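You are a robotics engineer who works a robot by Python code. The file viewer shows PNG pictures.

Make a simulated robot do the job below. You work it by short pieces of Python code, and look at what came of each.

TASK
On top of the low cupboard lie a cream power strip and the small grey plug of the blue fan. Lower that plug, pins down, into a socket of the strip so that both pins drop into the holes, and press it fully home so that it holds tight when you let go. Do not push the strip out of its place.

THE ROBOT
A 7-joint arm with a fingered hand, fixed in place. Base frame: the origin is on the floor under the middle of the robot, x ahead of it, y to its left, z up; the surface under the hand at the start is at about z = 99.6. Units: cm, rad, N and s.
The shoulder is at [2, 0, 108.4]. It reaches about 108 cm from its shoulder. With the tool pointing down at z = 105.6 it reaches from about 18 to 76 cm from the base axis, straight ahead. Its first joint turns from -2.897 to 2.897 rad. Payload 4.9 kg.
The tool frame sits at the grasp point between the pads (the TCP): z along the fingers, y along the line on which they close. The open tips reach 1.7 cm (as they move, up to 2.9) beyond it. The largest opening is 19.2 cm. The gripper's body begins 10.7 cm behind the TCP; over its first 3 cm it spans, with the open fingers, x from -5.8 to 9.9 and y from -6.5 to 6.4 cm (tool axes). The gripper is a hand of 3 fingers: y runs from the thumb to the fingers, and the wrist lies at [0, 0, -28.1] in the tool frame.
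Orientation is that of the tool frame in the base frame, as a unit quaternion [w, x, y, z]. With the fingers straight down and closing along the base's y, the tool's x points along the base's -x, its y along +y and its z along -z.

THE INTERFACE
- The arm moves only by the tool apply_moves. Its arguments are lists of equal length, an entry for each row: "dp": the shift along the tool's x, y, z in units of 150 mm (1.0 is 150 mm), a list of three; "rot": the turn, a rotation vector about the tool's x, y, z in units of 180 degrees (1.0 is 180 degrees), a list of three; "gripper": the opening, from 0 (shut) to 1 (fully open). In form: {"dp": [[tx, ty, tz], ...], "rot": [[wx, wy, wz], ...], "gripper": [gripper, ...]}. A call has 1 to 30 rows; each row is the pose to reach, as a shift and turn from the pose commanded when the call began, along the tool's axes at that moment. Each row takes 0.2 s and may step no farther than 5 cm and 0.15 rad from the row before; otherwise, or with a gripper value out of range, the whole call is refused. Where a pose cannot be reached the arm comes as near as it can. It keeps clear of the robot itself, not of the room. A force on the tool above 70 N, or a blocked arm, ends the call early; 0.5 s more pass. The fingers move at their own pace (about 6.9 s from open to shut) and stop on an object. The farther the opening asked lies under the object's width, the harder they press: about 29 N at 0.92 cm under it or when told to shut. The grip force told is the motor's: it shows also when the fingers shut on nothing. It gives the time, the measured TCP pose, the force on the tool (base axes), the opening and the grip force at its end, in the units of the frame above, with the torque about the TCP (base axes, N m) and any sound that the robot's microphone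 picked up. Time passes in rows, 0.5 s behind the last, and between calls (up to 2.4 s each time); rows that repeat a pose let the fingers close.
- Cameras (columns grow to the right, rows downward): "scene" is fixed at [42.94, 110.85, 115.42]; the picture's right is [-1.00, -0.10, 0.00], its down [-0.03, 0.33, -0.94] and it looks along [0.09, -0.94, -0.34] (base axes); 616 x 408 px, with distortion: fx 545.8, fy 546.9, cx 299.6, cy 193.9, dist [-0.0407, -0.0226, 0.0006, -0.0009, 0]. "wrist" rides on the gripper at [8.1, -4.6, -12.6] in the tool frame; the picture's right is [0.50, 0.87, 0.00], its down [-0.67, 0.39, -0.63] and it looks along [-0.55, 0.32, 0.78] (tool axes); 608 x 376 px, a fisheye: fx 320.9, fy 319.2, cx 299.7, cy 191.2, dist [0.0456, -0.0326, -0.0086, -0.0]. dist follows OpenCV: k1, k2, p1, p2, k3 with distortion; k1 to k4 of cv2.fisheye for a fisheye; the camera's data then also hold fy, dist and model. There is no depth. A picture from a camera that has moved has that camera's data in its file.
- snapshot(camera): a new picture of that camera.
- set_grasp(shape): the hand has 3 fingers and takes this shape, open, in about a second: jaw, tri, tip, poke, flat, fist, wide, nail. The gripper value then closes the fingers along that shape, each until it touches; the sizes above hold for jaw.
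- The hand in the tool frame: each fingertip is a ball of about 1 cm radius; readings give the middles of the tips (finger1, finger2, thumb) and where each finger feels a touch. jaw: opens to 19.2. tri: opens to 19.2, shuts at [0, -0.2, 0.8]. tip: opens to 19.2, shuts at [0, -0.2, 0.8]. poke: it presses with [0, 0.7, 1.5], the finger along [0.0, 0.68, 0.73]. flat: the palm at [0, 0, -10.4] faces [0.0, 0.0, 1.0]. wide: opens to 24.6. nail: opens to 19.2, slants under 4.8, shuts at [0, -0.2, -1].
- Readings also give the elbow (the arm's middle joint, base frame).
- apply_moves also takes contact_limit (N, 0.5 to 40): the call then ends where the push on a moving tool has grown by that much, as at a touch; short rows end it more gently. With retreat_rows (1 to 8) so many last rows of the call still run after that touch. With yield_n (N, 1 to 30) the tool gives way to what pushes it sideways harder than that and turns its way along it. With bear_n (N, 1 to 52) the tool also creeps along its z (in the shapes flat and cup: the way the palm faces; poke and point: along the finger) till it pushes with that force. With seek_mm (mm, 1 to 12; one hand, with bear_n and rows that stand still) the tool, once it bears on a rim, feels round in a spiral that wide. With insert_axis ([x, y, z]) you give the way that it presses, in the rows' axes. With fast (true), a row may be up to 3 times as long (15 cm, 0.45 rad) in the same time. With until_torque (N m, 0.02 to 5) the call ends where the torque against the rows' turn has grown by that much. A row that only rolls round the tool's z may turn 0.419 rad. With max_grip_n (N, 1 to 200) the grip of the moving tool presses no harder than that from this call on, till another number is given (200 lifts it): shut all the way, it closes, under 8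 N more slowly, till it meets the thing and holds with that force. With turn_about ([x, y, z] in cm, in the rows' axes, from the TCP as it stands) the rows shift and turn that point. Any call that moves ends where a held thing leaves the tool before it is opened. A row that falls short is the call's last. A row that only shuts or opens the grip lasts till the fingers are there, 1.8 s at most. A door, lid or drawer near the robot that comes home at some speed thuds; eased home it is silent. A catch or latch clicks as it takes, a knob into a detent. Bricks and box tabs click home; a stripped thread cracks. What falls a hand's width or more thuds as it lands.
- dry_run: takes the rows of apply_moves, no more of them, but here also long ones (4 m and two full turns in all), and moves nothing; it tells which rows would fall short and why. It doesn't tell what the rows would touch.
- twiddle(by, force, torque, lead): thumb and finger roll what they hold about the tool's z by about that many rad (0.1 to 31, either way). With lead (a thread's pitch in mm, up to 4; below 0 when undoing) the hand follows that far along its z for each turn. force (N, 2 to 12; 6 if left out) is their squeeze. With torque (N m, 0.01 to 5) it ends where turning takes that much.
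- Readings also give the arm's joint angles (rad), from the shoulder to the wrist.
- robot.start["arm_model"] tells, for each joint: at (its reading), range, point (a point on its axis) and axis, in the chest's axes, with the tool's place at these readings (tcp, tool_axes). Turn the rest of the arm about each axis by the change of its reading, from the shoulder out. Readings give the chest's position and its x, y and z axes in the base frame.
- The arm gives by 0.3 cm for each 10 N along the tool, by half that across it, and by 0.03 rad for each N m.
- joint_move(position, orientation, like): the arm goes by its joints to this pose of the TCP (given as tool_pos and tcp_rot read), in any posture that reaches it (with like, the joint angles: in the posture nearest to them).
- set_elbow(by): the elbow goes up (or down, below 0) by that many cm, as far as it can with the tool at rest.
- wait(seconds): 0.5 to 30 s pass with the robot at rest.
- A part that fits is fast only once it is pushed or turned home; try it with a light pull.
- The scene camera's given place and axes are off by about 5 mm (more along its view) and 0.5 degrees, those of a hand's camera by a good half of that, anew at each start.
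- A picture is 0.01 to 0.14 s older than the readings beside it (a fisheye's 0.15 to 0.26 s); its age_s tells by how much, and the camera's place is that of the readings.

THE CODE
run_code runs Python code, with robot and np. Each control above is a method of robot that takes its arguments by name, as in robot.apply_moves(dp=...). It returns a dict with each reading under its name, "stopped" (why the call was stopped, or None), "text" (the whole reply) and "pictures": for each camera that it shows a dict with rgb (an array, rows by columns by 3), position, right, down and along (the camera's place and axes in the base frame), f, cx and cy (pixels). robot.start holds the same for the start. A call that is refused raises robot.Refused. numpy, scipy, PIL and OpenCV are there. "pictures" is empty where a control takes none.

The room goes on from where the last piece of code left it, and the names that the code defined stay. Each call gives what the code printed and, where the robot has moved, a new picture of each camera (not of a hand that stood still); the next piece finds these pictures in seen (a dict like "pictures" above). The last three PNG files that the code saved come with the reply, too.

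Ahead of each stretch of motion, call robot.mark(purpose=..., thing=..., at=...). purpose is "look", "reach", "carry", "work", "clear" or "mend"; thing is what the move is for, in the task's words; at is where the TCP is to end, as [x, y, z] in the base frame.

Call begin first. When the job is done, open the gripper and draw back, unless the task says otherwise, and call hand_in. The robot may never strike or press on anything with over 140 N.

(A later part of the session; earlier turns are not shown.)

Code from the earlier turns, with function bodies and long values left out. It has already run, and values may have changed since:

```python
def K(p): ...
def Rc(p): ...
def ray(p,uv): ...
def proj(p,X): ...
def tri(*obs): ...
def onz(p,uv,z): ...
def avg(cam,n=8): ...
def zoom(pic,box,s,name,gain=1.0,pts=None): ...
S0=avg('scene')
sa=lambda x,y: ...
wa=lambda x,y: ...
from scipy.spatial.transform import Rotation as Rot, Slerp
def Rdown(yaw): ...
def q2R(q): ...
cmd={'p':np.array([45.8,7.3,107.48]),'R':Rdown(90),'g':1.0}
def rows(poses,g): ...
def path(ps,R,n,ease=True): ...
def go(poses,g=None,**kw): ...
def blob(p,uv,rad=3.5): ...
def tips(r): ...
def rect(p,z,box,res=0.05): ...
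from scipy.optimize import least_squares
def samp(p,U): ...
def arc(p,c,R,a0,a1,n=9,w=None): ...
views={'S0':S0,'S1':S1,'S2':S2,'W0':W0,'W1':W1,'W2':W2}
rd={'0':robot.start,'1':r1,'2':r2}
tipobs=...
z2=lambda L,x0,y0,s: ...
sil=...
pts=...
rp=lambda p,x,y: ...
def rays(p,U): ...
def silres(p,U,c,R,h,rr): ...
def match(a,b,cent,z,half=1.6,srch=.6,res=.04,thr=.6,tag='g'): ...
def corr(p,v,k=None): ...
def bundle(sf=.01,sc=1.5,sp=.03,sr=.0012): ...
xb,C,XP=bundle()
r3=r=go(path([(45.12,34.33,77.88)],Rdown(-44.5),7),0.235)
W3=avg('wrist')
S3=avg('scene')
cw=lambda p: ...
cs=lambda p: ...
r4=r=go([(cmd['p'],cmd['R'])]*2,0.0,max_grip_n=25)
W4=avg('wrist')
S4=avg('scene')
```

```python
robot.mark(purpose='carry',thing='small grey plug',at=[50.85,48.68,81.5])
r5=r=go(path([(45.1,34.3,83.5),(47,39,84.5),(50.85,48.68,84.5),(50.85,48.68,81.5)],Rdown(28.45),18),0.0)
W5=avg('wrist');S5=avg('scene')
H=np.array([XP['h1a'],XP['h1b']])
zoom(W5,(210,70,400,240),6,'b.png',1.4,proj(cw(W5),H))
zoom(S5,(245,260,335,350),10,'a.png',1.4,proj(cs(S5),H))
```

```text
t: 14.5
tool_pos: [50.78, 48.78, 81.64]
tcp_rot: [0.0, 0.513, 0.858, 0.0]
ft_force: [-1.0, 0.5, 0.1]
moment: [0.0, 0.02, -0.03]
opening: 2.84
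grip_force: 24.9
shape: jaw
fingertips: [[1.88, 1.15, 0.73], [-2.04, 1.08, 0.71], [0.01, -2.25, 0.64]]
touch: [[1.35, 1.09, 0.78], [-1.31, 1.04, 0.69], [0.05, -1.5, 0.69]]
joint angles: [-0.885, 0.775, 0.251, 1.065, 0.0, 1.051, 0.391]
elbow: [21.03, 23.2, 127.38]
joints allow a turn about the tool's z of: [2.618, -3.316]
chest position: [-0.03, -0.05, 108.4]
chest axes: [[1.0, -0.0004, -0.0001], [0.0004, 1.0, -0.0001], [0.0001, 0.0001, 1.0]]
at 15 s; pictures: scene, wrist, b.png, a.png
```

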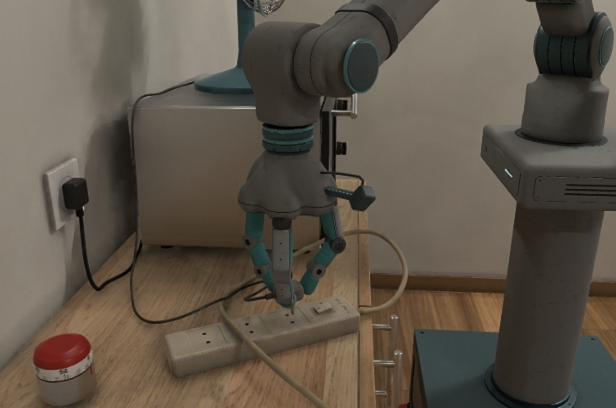

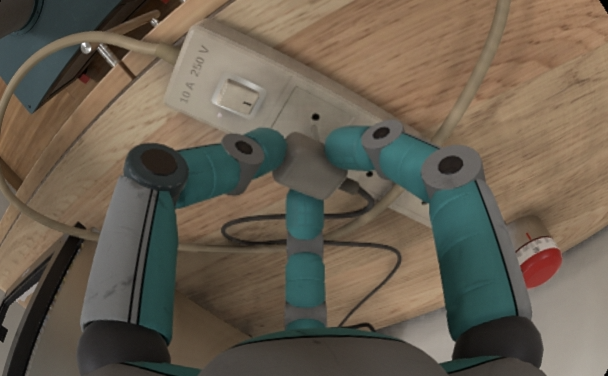

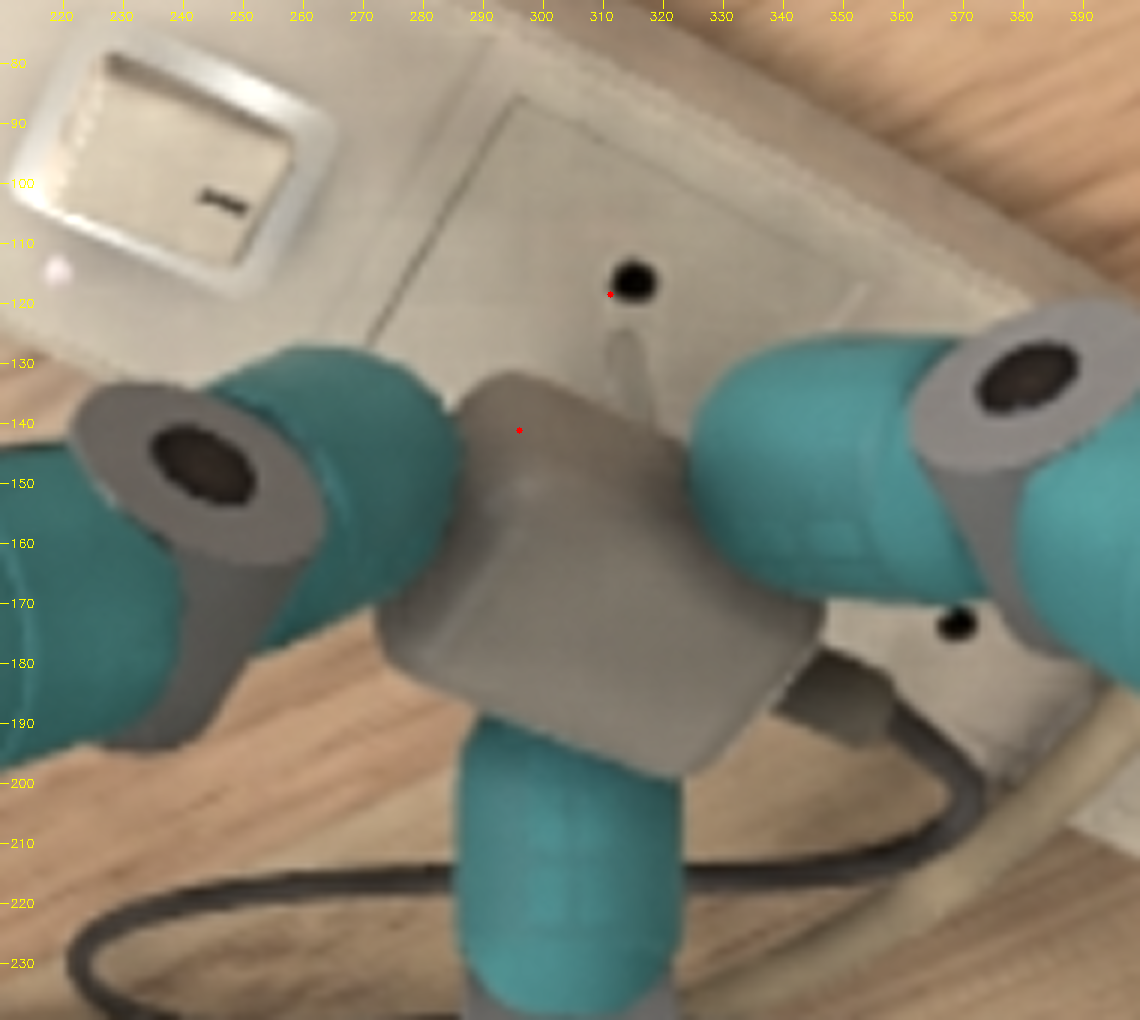

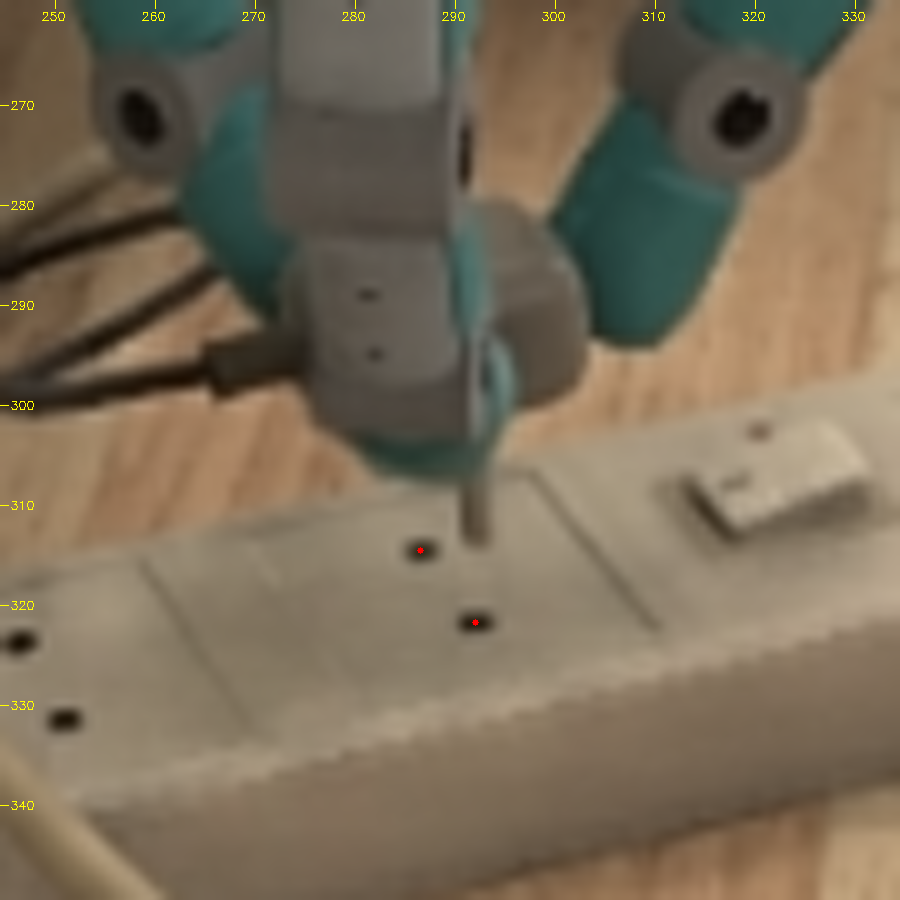

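```python
hb=blob(W5,(315,116.3),6);h2=blob(W5,(368.8,173.4),3.6);print(hb,h2,blob(S5,(292,321.7),3),blob(S5,(286.6,314.5),2.8))
def zc(p,box,s,name,lo,hi,pts=None):
    zoom((p['rgb']-lo)*255/(hi-lo),box,s,name,1,pts)
zc(W5,(265,105,365,205),11,'a.png',40,190)
zc(W3,(260,110,360,205),11,'b.png',40,190)
zc(S5,(278,298,304,328),32,'c.png',40,170)
```

```text
[315.193463   116.60723416] [369.17196164 173.42738999] [292.05928034 321.78187556] [286.67415298 314.6677283 ]
at 15 s; pictures: a.png, b.png, c.png
```

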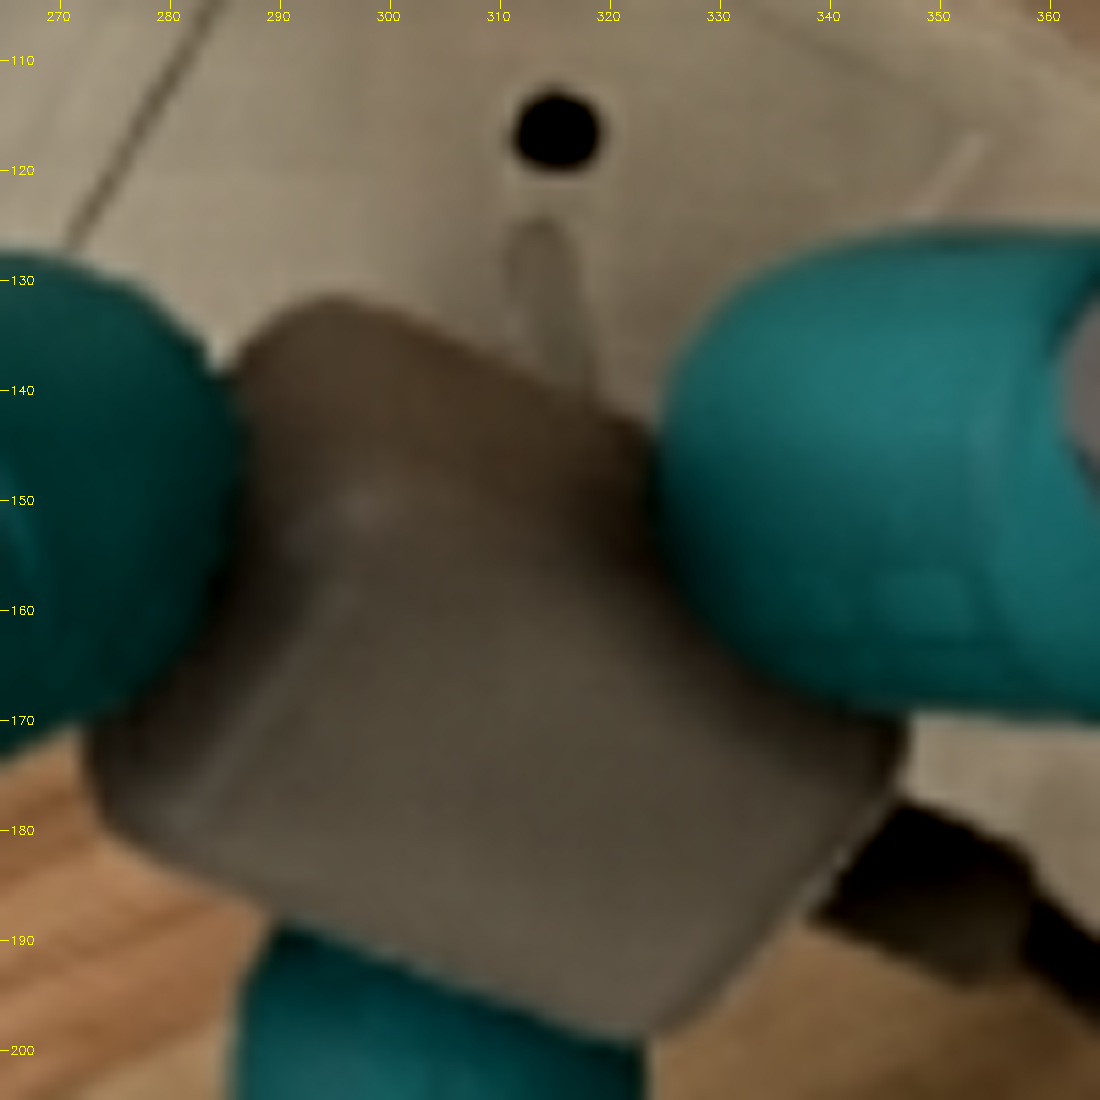

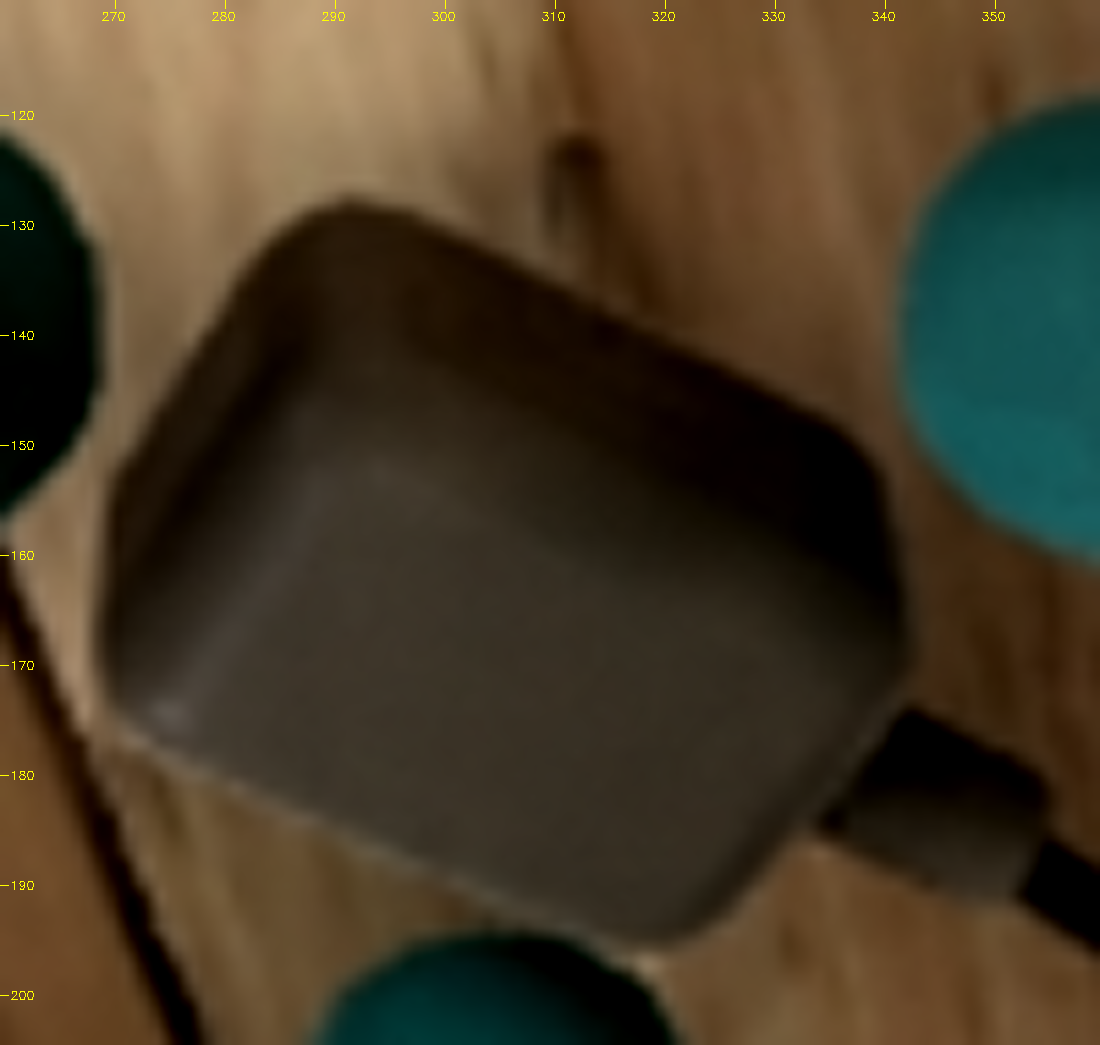

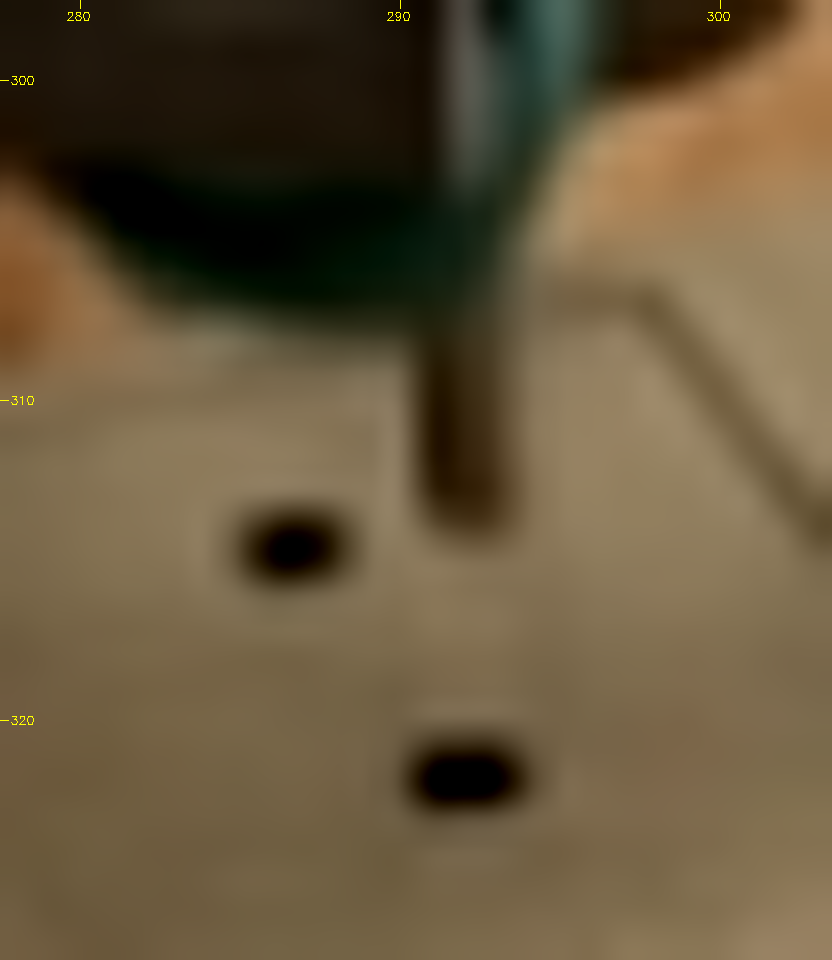

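```python
views.update(W3=W3,W5=W5);rd.update({'3':r3,'5':r5})
pts['h1b'].append(('W5',hb));pts['h2a'].append(('W5',h2))
sil['W3']=z2([(350,198),(420,212),(500,254),(680,345),(760,383),(840,425),(882,480),(902,570),(913,650),(780,868),(720,925),(650,944),(600,932),(440,873),(330,824),(220,775),(130,730),(102,690),(100,600),(110,490),(165,395),(240,275),(290,220)],260,110,11)
pts['pinA']=[('S0',(332.6,285.6)),('W2',(313.0,97.8)),('W3',(311.9,124.4))]
xb,C,XP=bundle(sp=.07,sr=.002)
w5=C['W5'];s5=C['S0']
pin=tri((w5,(313.5,127.0)),(s5,(292.1,313.3)));hole=tri((w5,hb),(s5,(292.06,321.78)));print('pin',pin,'hole',hole)
U=z2([(335,296),(400,312),(480,352),(620,417),(265,332),(240,362),(82,760),(108,832),(170,868),(250,902),(330,934),(420,968),(520,1010),(600,1038),(680,1032),(740,985),(785,935),(910,740),(898,785)],265,105,11)
Us=z2([(520,205),(570,250),(588,320),(583,378),(550,403),(282,265)],245,260,10)
Rp=Rot.from_euler('z',xb[15]).as_matrix();pl=(XP['pinA']-xb[12:15])@Rp;print('pin in plug',pl)
def rs(x):
    R=(Rot.from_euler('z',x[3])*Rot.from_rotvec([x[4],x[5],0])).as_matrix();Q=x[:3]+R@pl
    return np.r_[silres(w5,U,x[:3],R,xb[16:19],xb[19])/.4,silres(s5,Us,x[:3],R,xb[16:19],xb[19])/.6,(proj(w5,Q)[0]-(313.5,127))/.4,(proj(s5,Q)[0]-(292.1,313.3))/.4,x[4:6]/.05]
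s=least_squares(rs,[51,48.7,80.5,.5,0,0]);print(s.x[:3],np.degrees(s.x[3:]),np.degrees(np.sqrt(np.diag(np.linalg.inv(s.jac.T@s.jac)))[3:]),s.fun.round(1))
d=XP['h3a']+XP['h3b']-XP['h1a']-XP['h1b'];print('strip',np.degrees(np.arctan2(d[1],d[0])))
z=XP['h1b'][2]
for a,b in [((517,98),(370,340)),((530,103),(770,225))]:
    d=onz(w5,z2([b],210,70,6)[0],z)-onz(w5,z2([a],210,70,6)[0],z);print(np.degrees(np.arctan2(d[1],d[0])))
R=q2R(r5['tcp_rot']);print('tool yaw',np.degrees(np.arctan2(R[1,1],R[0,1])))
```

```text
prior 0.69; h1a 0.28; h1b 0.18; h2b 0.62; h2a 0.45; h3a 0.23; h3b 0.25; T 0.29; gW1W2_44.3_39 0.41; gW1W2_47.5_39 0.51; gW1W2_50.5_38 0.03; gW1W2_49.8_35 0.09; gW1W2_53_36 0.39; gW1W2_55.5_37 0.44; gW1S0_49.8_38 0.18; gW1S0_53_37 0.09; gW1S0_53_40 0.12; pinA 0.35; flat 0.14; gflat 0.11; silW2 0.53; silW1 0.52; silW0 0.29; silS0 0.52; silW3 0.57; tipW20 0.37; tipW21 0.82; tipW22 0.59; tipW10 0.53; tipW11 0.28; tipW12 0.61; tipS20 0.85; tipS21 0.44; tipS22 0.37; tipS00 0.45; tipS01 0.6; tipS02 0.17; 
{'h1a': array([51.39, 47.97, 76.81]), 'h1b': array([50.48, 49.64, 76.81]), 'h2b': array([55.36, 52.33, 76.81]), 'h2a': array([56.24, 50.69, 76.82]), 'h3a': array([61.08, 53.26, 76.81]), 'h3b': array([60.16, 54.96, 76.81]), 'T': array([41.93, 39.93, 73.88]), 'pinA': array([45.83, 35.11, 74.32])} table 74.13335214524079
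cost 40.95788017739282 wrist [-0.4677  0.0575 -0.3331 -0.0034  0.0034  0.0005] scene [-0.3599 -0.1284  0.5602  0.0072 -0.0024  0.0066] intr [-0.0016 -0.5311 -0.4211  0.0071 -0.0085  0.5522]
plug [45.188 34.253 76.749 -0.776  1.782  1.28   1.099  0.649  1.039] -44.446129008403815 [0.038 0.058 0.084 0.01  0.019 0.02  0.031 0.048 0.03 ]
pin (array([50.5 , 49.46, 77.94]), [0.01, 0.01]) hole (array([50.48, 49.64, 76.8 ]), [0.0, 0.0])
pin in plug [-0.14445584  1.05861524 -2.43197087]
[51.11515696 48.71927505 80.72881501] [29.49956182  0.51917773  1.72628234] [0.80502885 0.69644445 0.69919852] [ 2.2  0.8  0.2  0.2  0.1 -0.7  1.2  2.3  0.4  0.8  0.8  0.4  0.8  0.3
  0.3  0.4  1.2  1.4  1.1 -0.8  0.1  0.8  1.3  1.2 -0.3  1.7  1.6  1.5
 -5.4  0.2  0.6]
strip 28.673809989616352
-61.624478143964915
30.002388684521026
tool yaw 28.24941663420524
at 15 s; pictures: none, as the robot has not moved
```

```python
robot.mark(purpose='carry',thing='small grey plug',at=[50.8,48.9,80.85])
r6=r=go(path([cmd['p']+[-0.02,0.18,-0.72]],Rdown(28.0),3),0.0)
W6=avg('wrist');S6=avg('scene')
zc(W6,(290,105,340,150),20,'a.png',40,190)
zc(S6,(278,298,304,328),32,'c.png',40,170)
```

```text
t: 15.6
tool_pos: [50.98, 49.01, 80.89]
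tcp_rot: [0.0, 0.513, 0.858, 0.0]
ft_force: [-0.2, -0.4, -0.6]
moment: [0.02, 0.03, -0.02]
opening: 2.84
grip_force: 24.5
shape: jaw
fingertips: [[1.88, 1.15, 0.73], [-2.04, 1.08, 0.71], [0.01, -2.25, 0.64]]
touch: [[1.28, 1.09, 0.73], [-1.32, 1.12, 0.71], [0.01, -1.49, 0.69]]
joint angles: [-0.885, 0.789, 0.253, 1.056, 0.0, 1.042, 0.391]
elbow: [21.09, 23.73, 126.58]
joints allow a turn about the tool's z of: [2.618, -3.316]
chest position: [-0.03, -0.05, 108.4]
chest axes: [[1.0, -0.0004, -0.0001], [0.0004, 1.0, -0.0001], [0.0001, 0.0001, 1.0]]
at 16 s; pictures: scene, wrist, a.png, c.png
```

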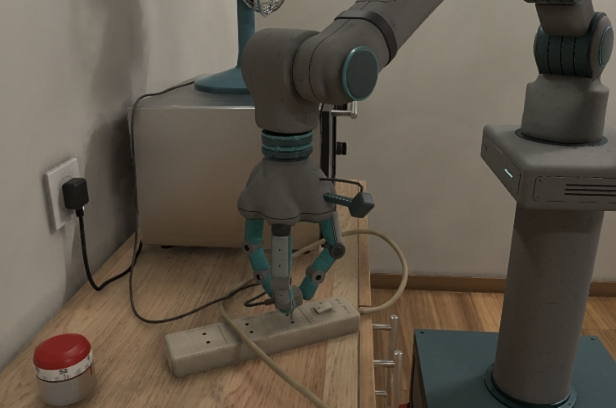

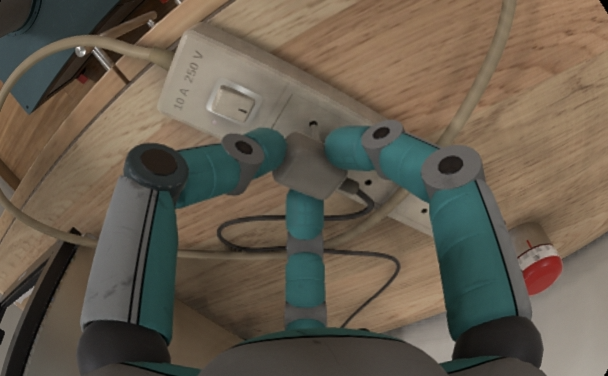

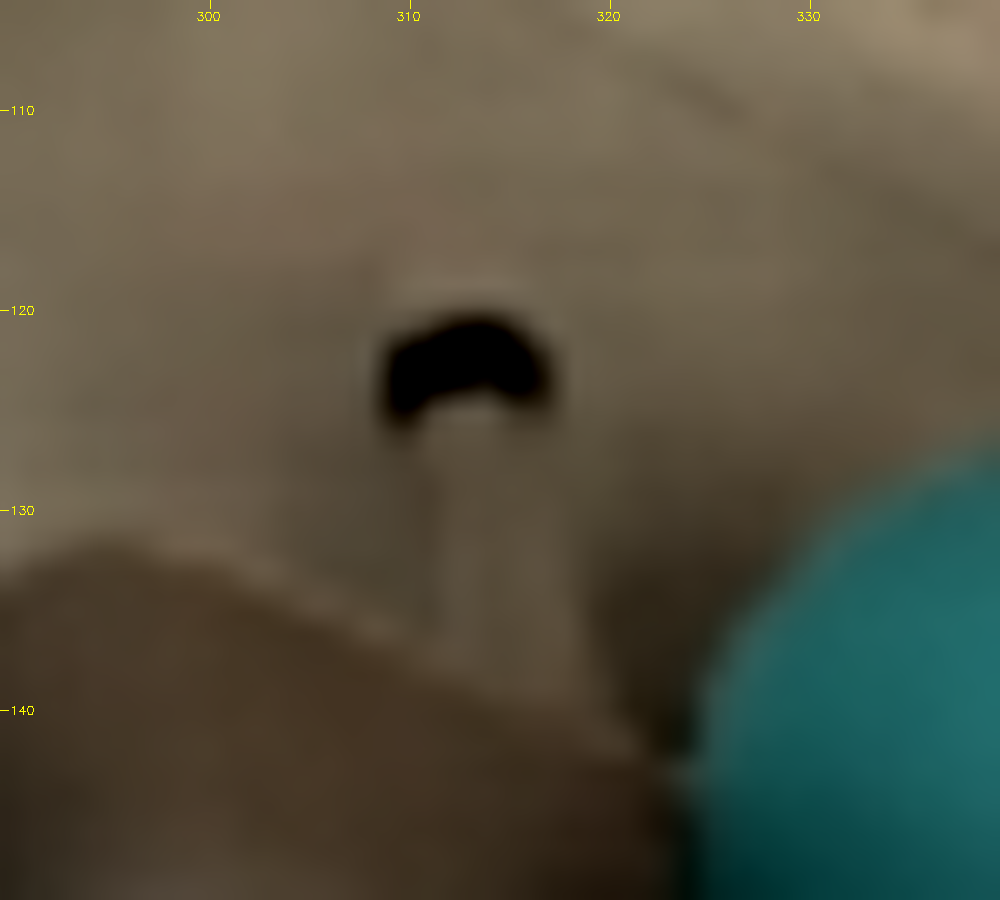

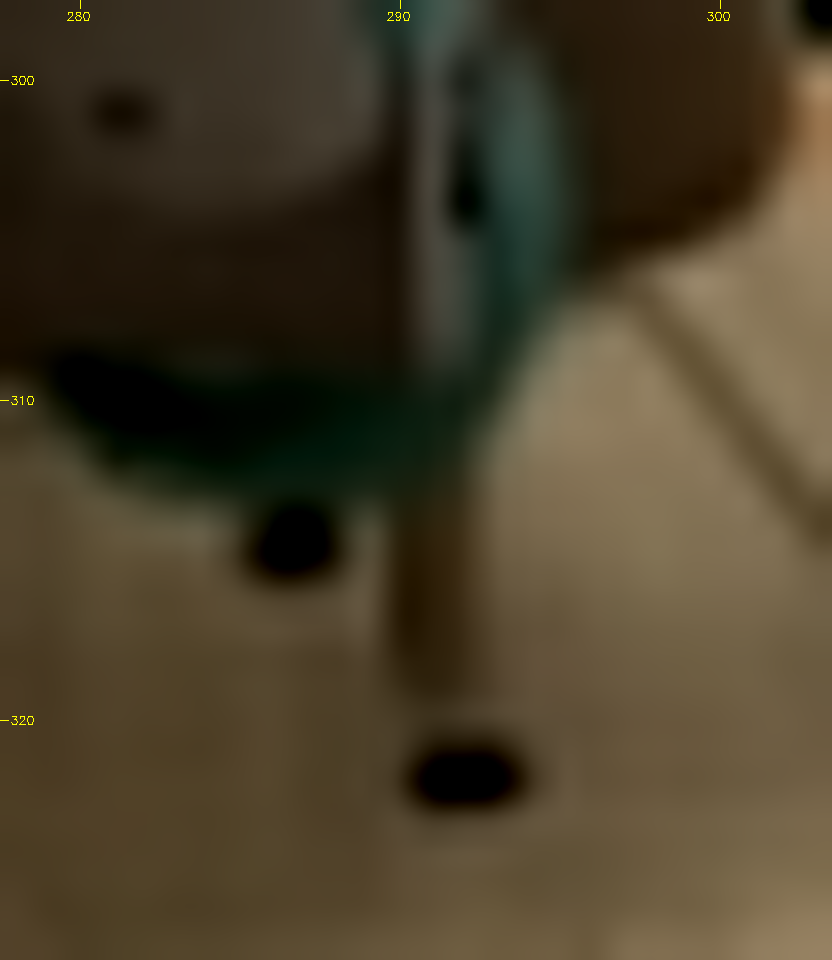

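```python
cw=lambda p:corr(p,xb[:6],xb[21:24]);cs=lambda p:corr(p,xb[6:12],xb[24:27])
pin=tri((cw(W6),(313.5,127.0)),(s5,(291.0,318.7)));hole=tri((cw(W6),(312.8,124.1)),(s5,(292.06,321.78)));print('pin',pin,'hole',hole)
d=hole[0]-pin[0];d[2]=0;d=np.clip(d,-.15,.15);print(d)
robot.mark(purpose='work',thing='small grey plug into the socket of the strip',at=[50.8,48.9,78.7])
p0=cmd['p']+d
r7=r=go([(p0-[0,0,z],cmd['R']) for z in (0.03,0.12,0.27,0.45,0.65,0.85)],0.0,contact_limit=5,max_grip_n=200)
W7=avg('wrist');S7=avg('scene')
zc(W7,(265,105,365,205),10,'a.png',20,190)
zc(S7,(260,285,320,340),16,'c.png',20,170)
```

```text
pin (array([50.63, 49.54, 77.18]), [0.0, 0.0]) hole (array([50.56, 49.52, 76.76]), [0.07, 0.07])
[-0.07 -0.02  0.  ]
t: 17.1
tool_pos: [50.98, 48.96, 80.08]
tcp_rot: [0.0, 0.513, 0.858, 0.0]
ft_force: [-1.9, -1.2, 1.5]
moment: [-0.05, 0.05, 0.01]
opening: 2.83
grip_force: 29.2
shape: jaw
fingertips: [[1.88, 1.15, 0.73], [-2.04, 1.08, 0.71], [0.01, -2.25, 0.64]]
touch: [[1.27, 1.16, 0.73], [-1.33, 1.11, 0.61], [-0.07, -1.5, 0.8]]
joint angles: [-0.885, 0.798, 0.258, 1.054, 0.0, 1.031, 0.391]
elbow: [21.38, 23.55, 126.38]
joints allow a turn about the tool's z of: [2.618, -3.316]
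chest position: [-0.04, -0.05, 108.4]
chest axes: [[1.0, -0.0004, 0.0], [0.0004, 1.0, -0.0001], [0.0, 0.0001, 1.0]]
at 17 s; pictures: scene, wrist, a.png, c.png
```

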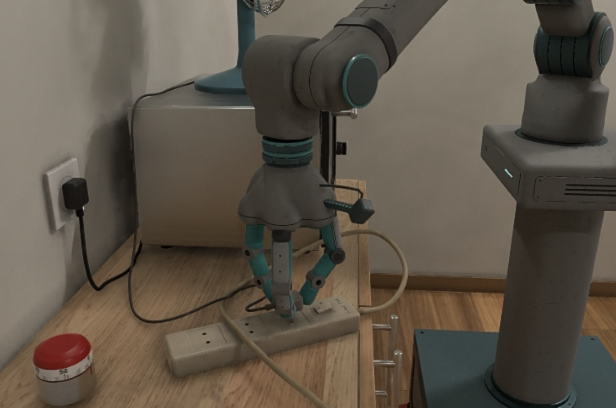

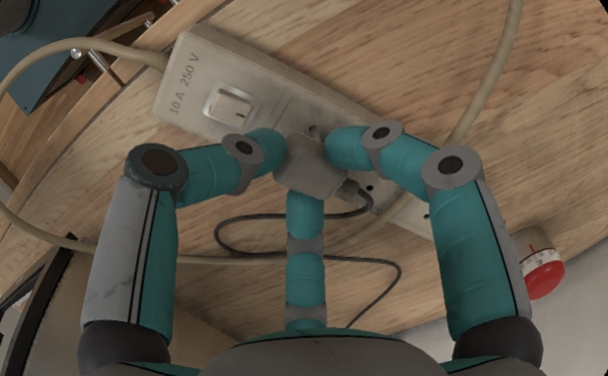

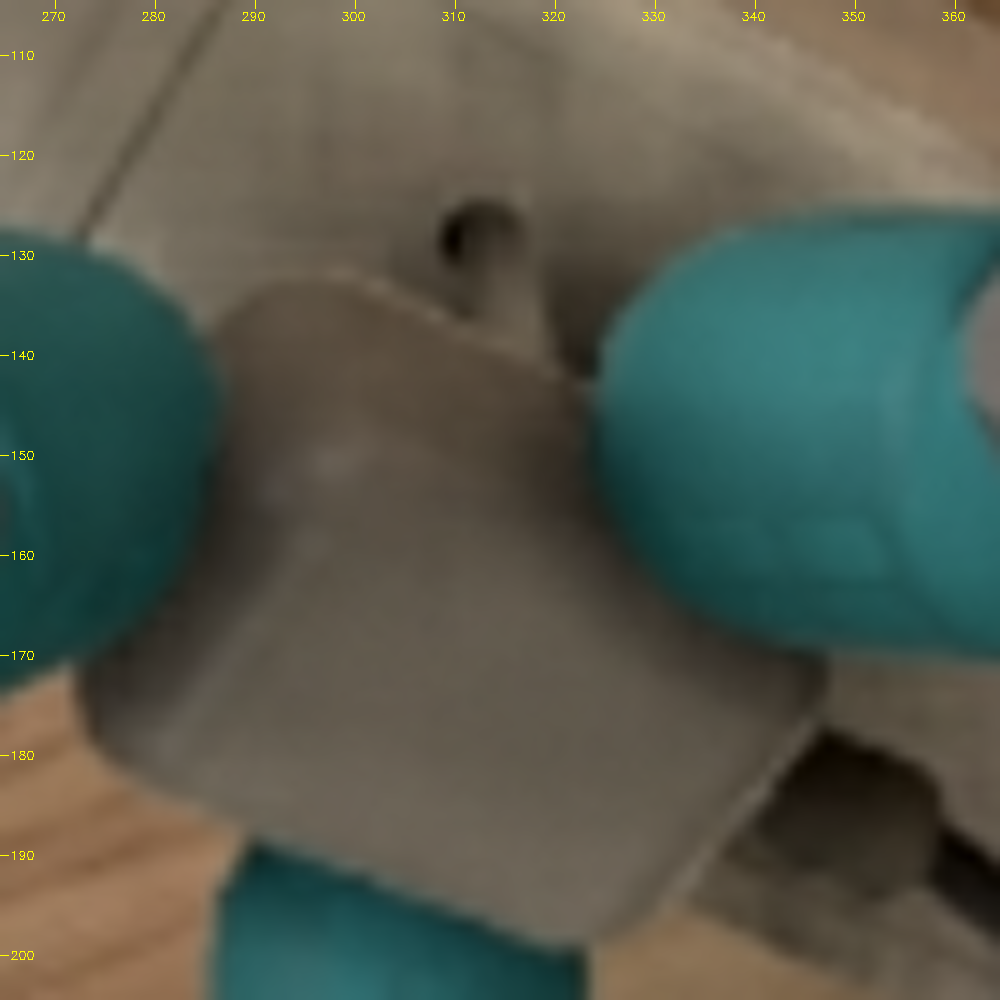

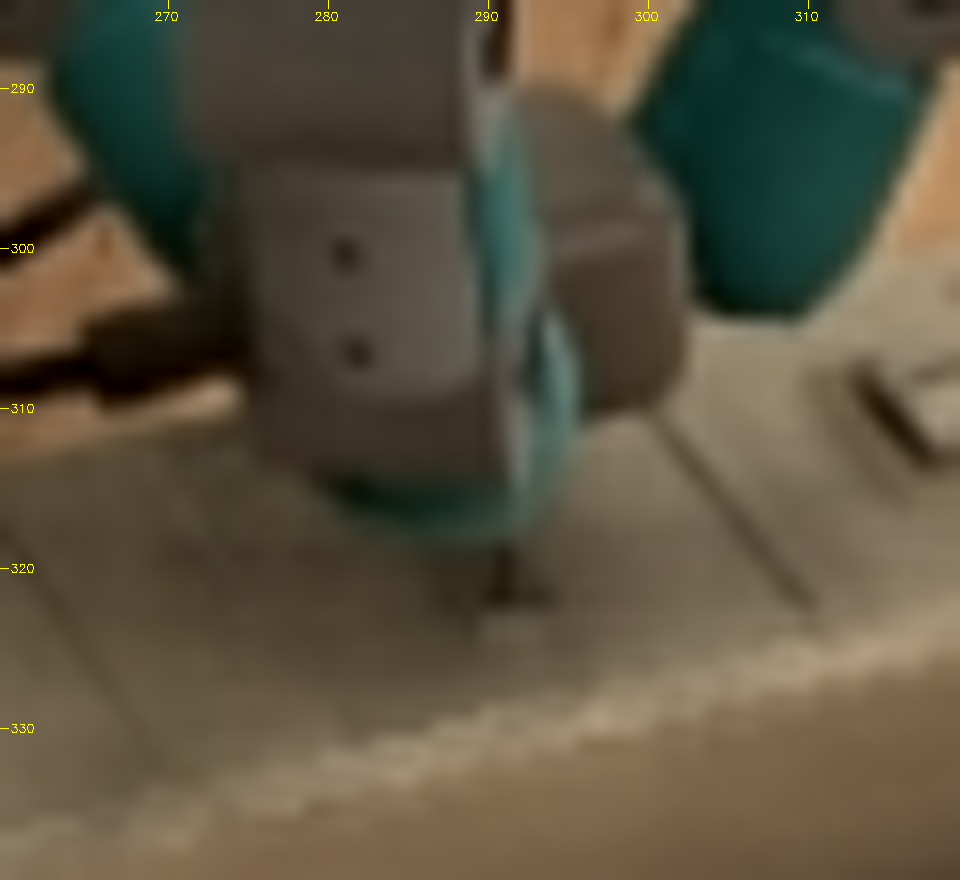

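```python
robot.mark(purpose='work',thing='small grey plug into the socket of the strip',at=[50.9,48.9,78.7])
p0=cmd['p']+[-.05,-.03,0];print(p0)
r8=r=go([(p0-[0,0,z],cmd['R']) for z in np.arange(.2,2.21,.2)],0.0,contact_limit=28)
W8=avg('wrist');S8=avg('scene')
zc(W8,(265,105,365,205),10,'a.png',10,170)
zc(S8,(260,285,320,340),16,'c.png',10,160)
```

```text
[50.71 48.81 79.93]
t: 19.5
tool_pos: [50.85, 48.98, 78.83]
tcp_rot: [0.001, 0.516, 0.857, 0.004]
ft_force: [-2.4, -1.6, 19.0]
moment: [0.06, -0.04, 0.03]
opening: 2.96
grip_force: 29.2
shape: jaw
fingertips: [[1.89, 1.01, 0.62], [-1.93, 0.99, 0.63], [0.01, -2.25, 0.64]]
touch: [[1.33, 1.03, 0.59], [-1.28, 1.02, 0.65], [0.01, -1.66, 0.75]]
joint angles: [-0.885, 0.812, 0.267, 1.052, -0.002, 1.004, 0.4]
elbow: [21.35, 23.99, 125.76]
joints allow a turn about the tool's z of: [2.618, -3.316]
chest position: [-0.06, -0.07, 108.4]
chest axes: [[1.0, -0.0004, 0.0002], [0.0004, 1.0, 0.0002], [-0.0002, -0.0002, 1.0]]
heard: snap
at 20 s; pictures: scene, wrist, a.png, c.png
```

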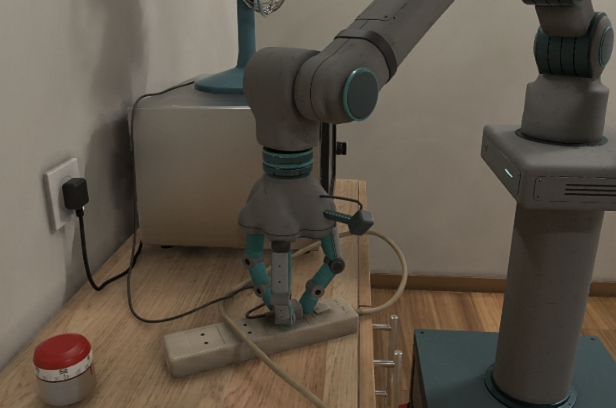

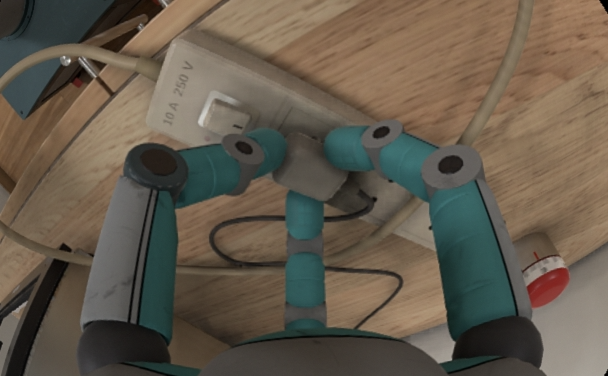

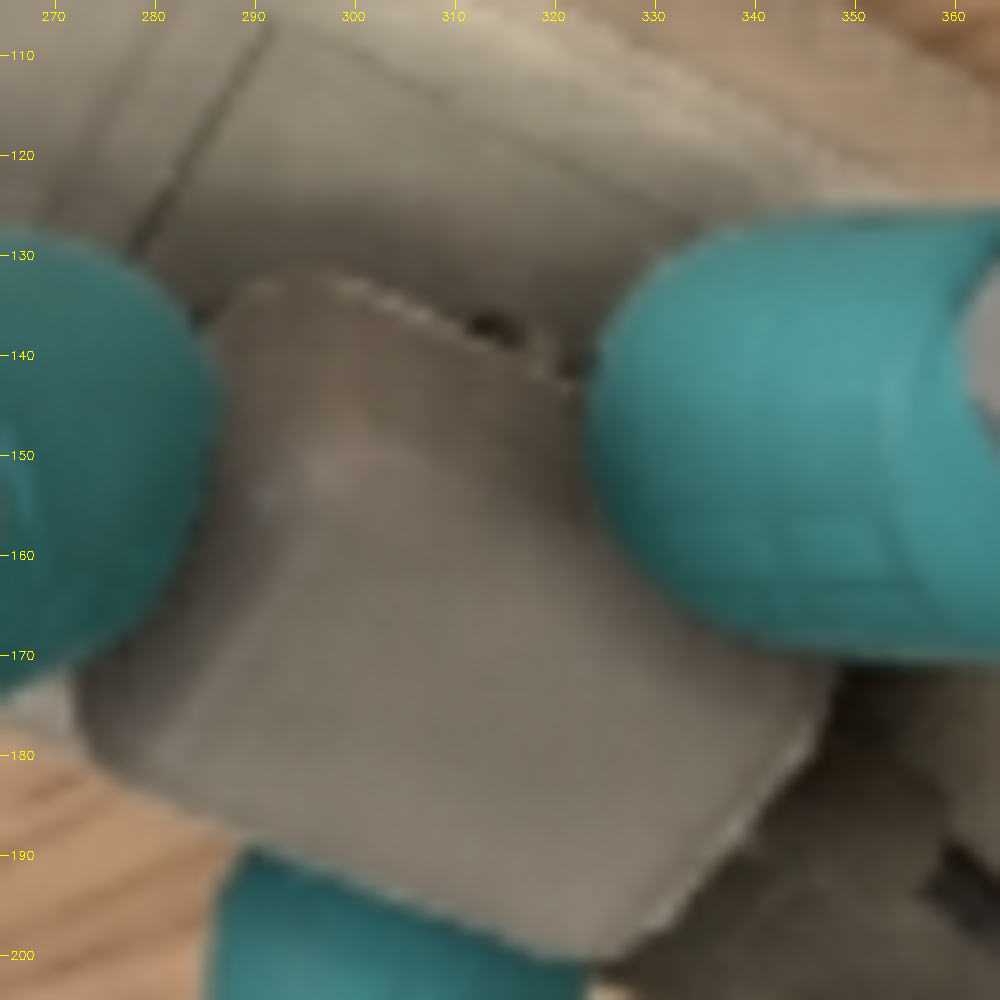

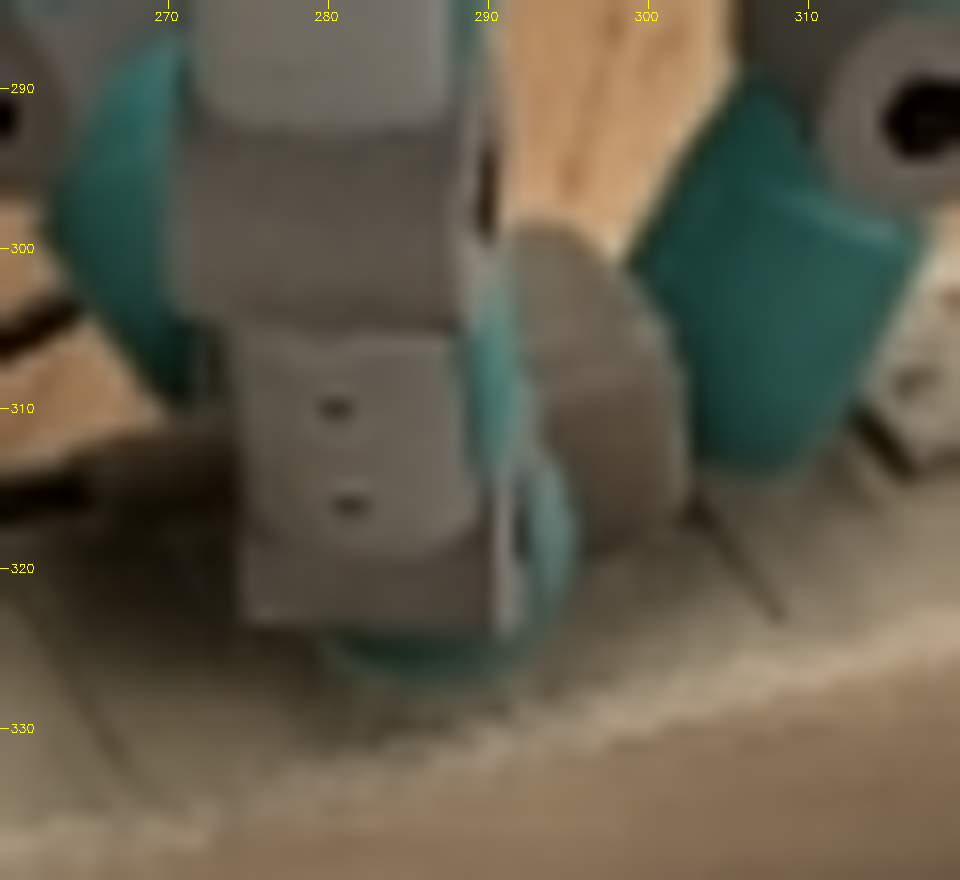

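```python
robot.mark(purpose='work',thing='small grey plug, pressed fully home',at=[50.85,48.95,78.7])
p0=cmd['p'].copy();print(p0)
r9=r=go([(p0-[0,0,z],cmd['R']) for z in (.15,.3,.45,.45,.45)],0.0,contact_limit=14)
W9=avg('wrist');S9=avg('scene')
zc(W9,(265,105,365,205),10,'a.png',10,170)
zc(S9,(260,285,320,340),16,'c.png',10,160)
```

```text
[50.71 48.81 77.73]
t: 20.7
tool_pos: [50.95, 49.15, 78.82]
tcp_rot: [0.002, 0.516, 0.857, 0.005]
ft_force: [-2.2, -6.0, 24.6]
mean force: [-2.46, -6.15, 24.38]
moment: [-0.02, -0.06, 0.05]
opening: 3.02
grip_force: 29.4
shape: jaw
fingertips: [[1.88, 0.9, 0.56], [-1.95, 1.09, 0.66], [0.04, -2.27, 0.59]]
touch: [[1.36, 0.87, 0.55], [-1.3, 1.04, 0.67], [-0.01, -1.71, 0.73]]
joint angles: [-0.887, 0.81, 0.269, 1.054, -0.005, 0.998, 0.401]
elbow: [21.49, 23.85, 125.74]
joints allow a turn about the tool's z of: [2.618, -3.316]
chest position: [-0.06, -0.08, 108.4]
chest axes: [[1.0, -0.0004, 0.0003], [0.0004, 1.0, 0.0003], [-0.0003, -0.0003, 1.0]]
at 21 s; pictures: scene, wrist, a.png, c.png
```

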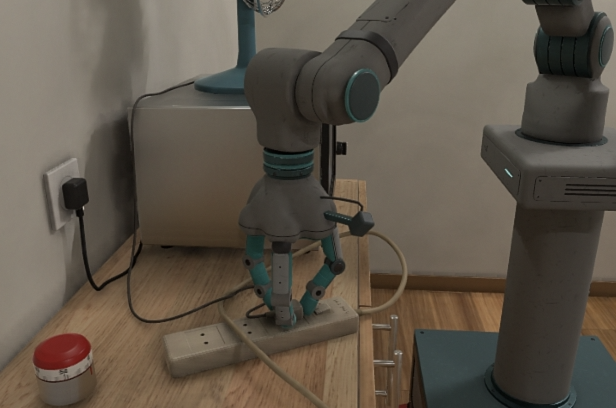

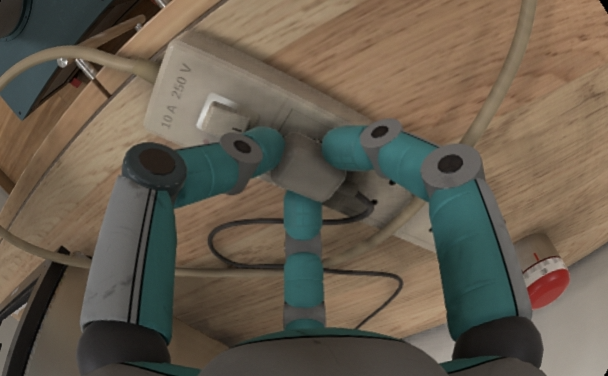

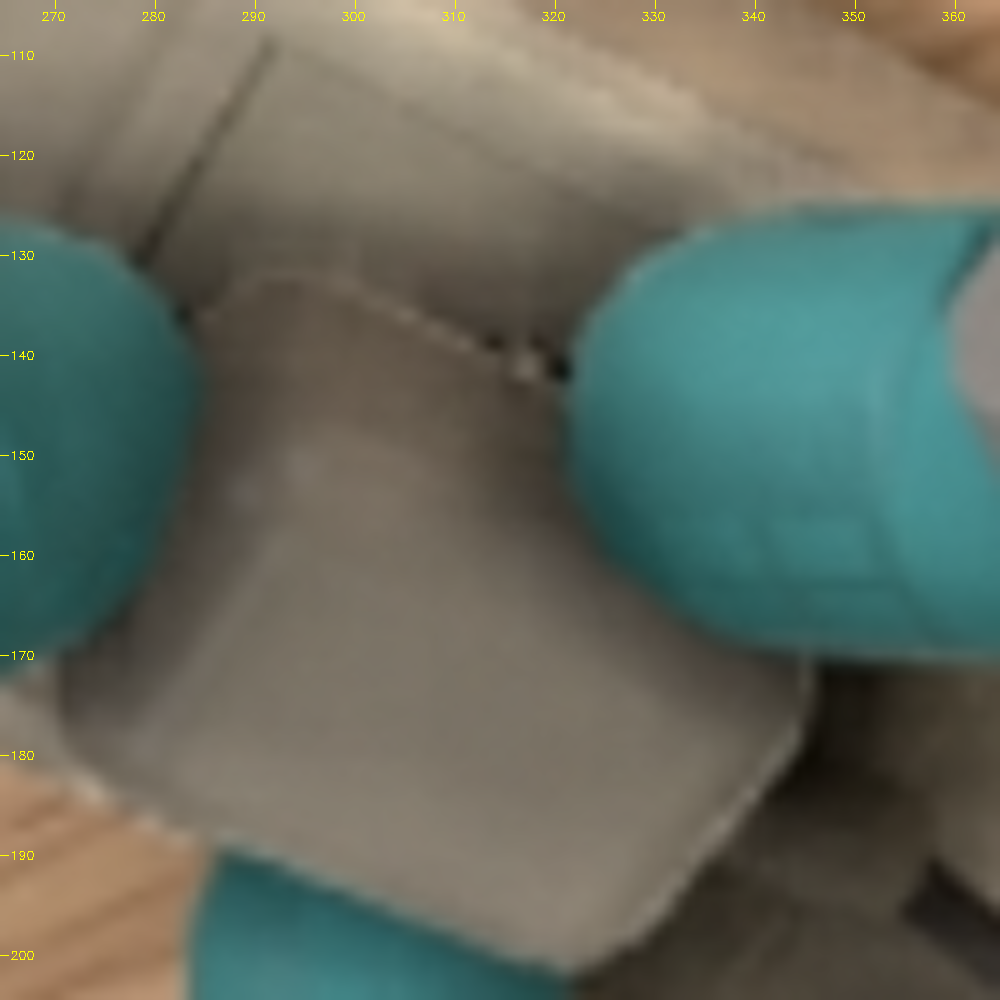

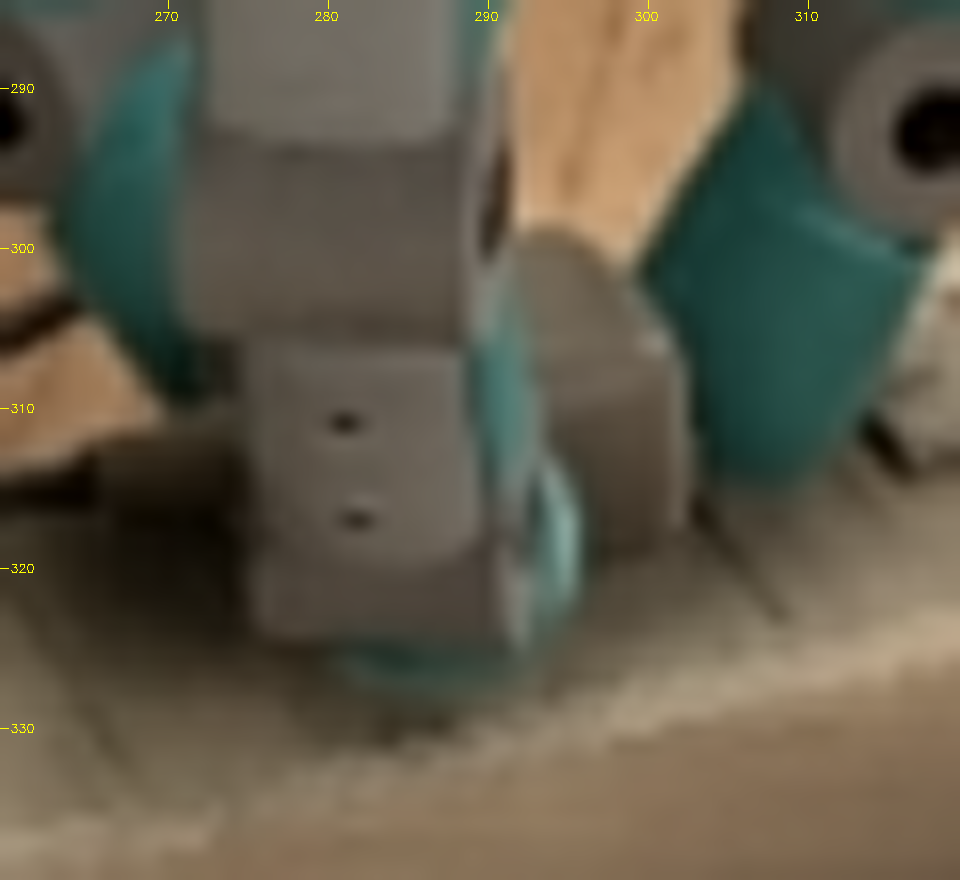

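```python
for nm,S in (('S0',S0),('S5',S5),('S7',S7),('S8',S8),('S9',S9)):
    print(nm,[onz(s5,blob(S,u,3),76.81)[:2] for u in (sa(257,495),sa(272,528),sa(446,488))])
w9=cw(W9)
print('h2a',blob(W9,(374,202),3),'h2b',blob(W9,(391,183),3))
U9=z2([(300,270),(370,288),(450,325),(240,290),(60,700),(70,755),(110,800),(190,838),(330,888),(450,935),(560,972),(640,935),(790,760),(812,690)],265,105,10)
Us9=z2([(550,225),(600,255),(655,325),(688,385),(690,470),(680,520),(630,555)],260,285,16)
def rs(x):
    R=(Rot.from_euler('z',x[3])*Rot.from_rotvec([x[4],x[5],0])).as_matrix()
    return np.r_[silres(w9,U9,x[:3],R,xb[16:19],xb[19])/.4,silres(s5,Us9,x[:3],R,xb[16:19],xb[19])/.4,x[4:6]/.02]
s=least_squares(rs,[51,48.7,78,.5,0,0]);print(s.x[:3],np.degrees(s.x[3:]),s.fun.round(1),'bottom',s.x[2]-xb[18])
print(proj(s5,[[51.1,48.72,81.7],[51.1,48.72,78.87],[51.2,49,78.87]]))
A=np.hstack([S['rgb'][270:335,255:320] for S in (S5,S9)])
zc({'rgb':A},(0,0,130,65),10,'a.png',10,170)
zc(W9,(190,80,450,250),5,'b.png',10,190)
```

```text
S0 [array([61.09, 53.25]), array([60.17, 54.95]), array([55.34, 52.33])]
S5 [array([61.09, 53.24]), array([60.16, 54.96]), array([55.34, 52.32])]
S7 [array([61.09, 53.26]), array([60.18, 54.96]), array([55.33, 52.31])]
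S8 [array([61.27, 53.41]), array([60.36, 55.13]), array([55.51, 52.47])]
S9 [array([61.27, 53.44]), array([60.37, 55.14]), array([55.52, 52.48])]
h2a [373.4473091  201.83211097] h2b [391.34580065 182.19608416]
[51.17206572 48.97193649 78.14781858] [27.80760177  0.55218817 -0.91070656] [ 2.3  2.1  2.9  1.4 -1.2  1.9  3.7  4.1  1.4 -0.   0.7  0.4  0.8  0.4
 -2.5 -2.5 -2.6  0.6  1.1  2.4  2.2  0.5 -0.8] bottom 77.04874370406591
[[287.57588148 284.1053974 ]
 [287.88804467 303.69635777]
 [286.85828908 304.78619811]]
at 21 s; pictures: a.png, b.png
```

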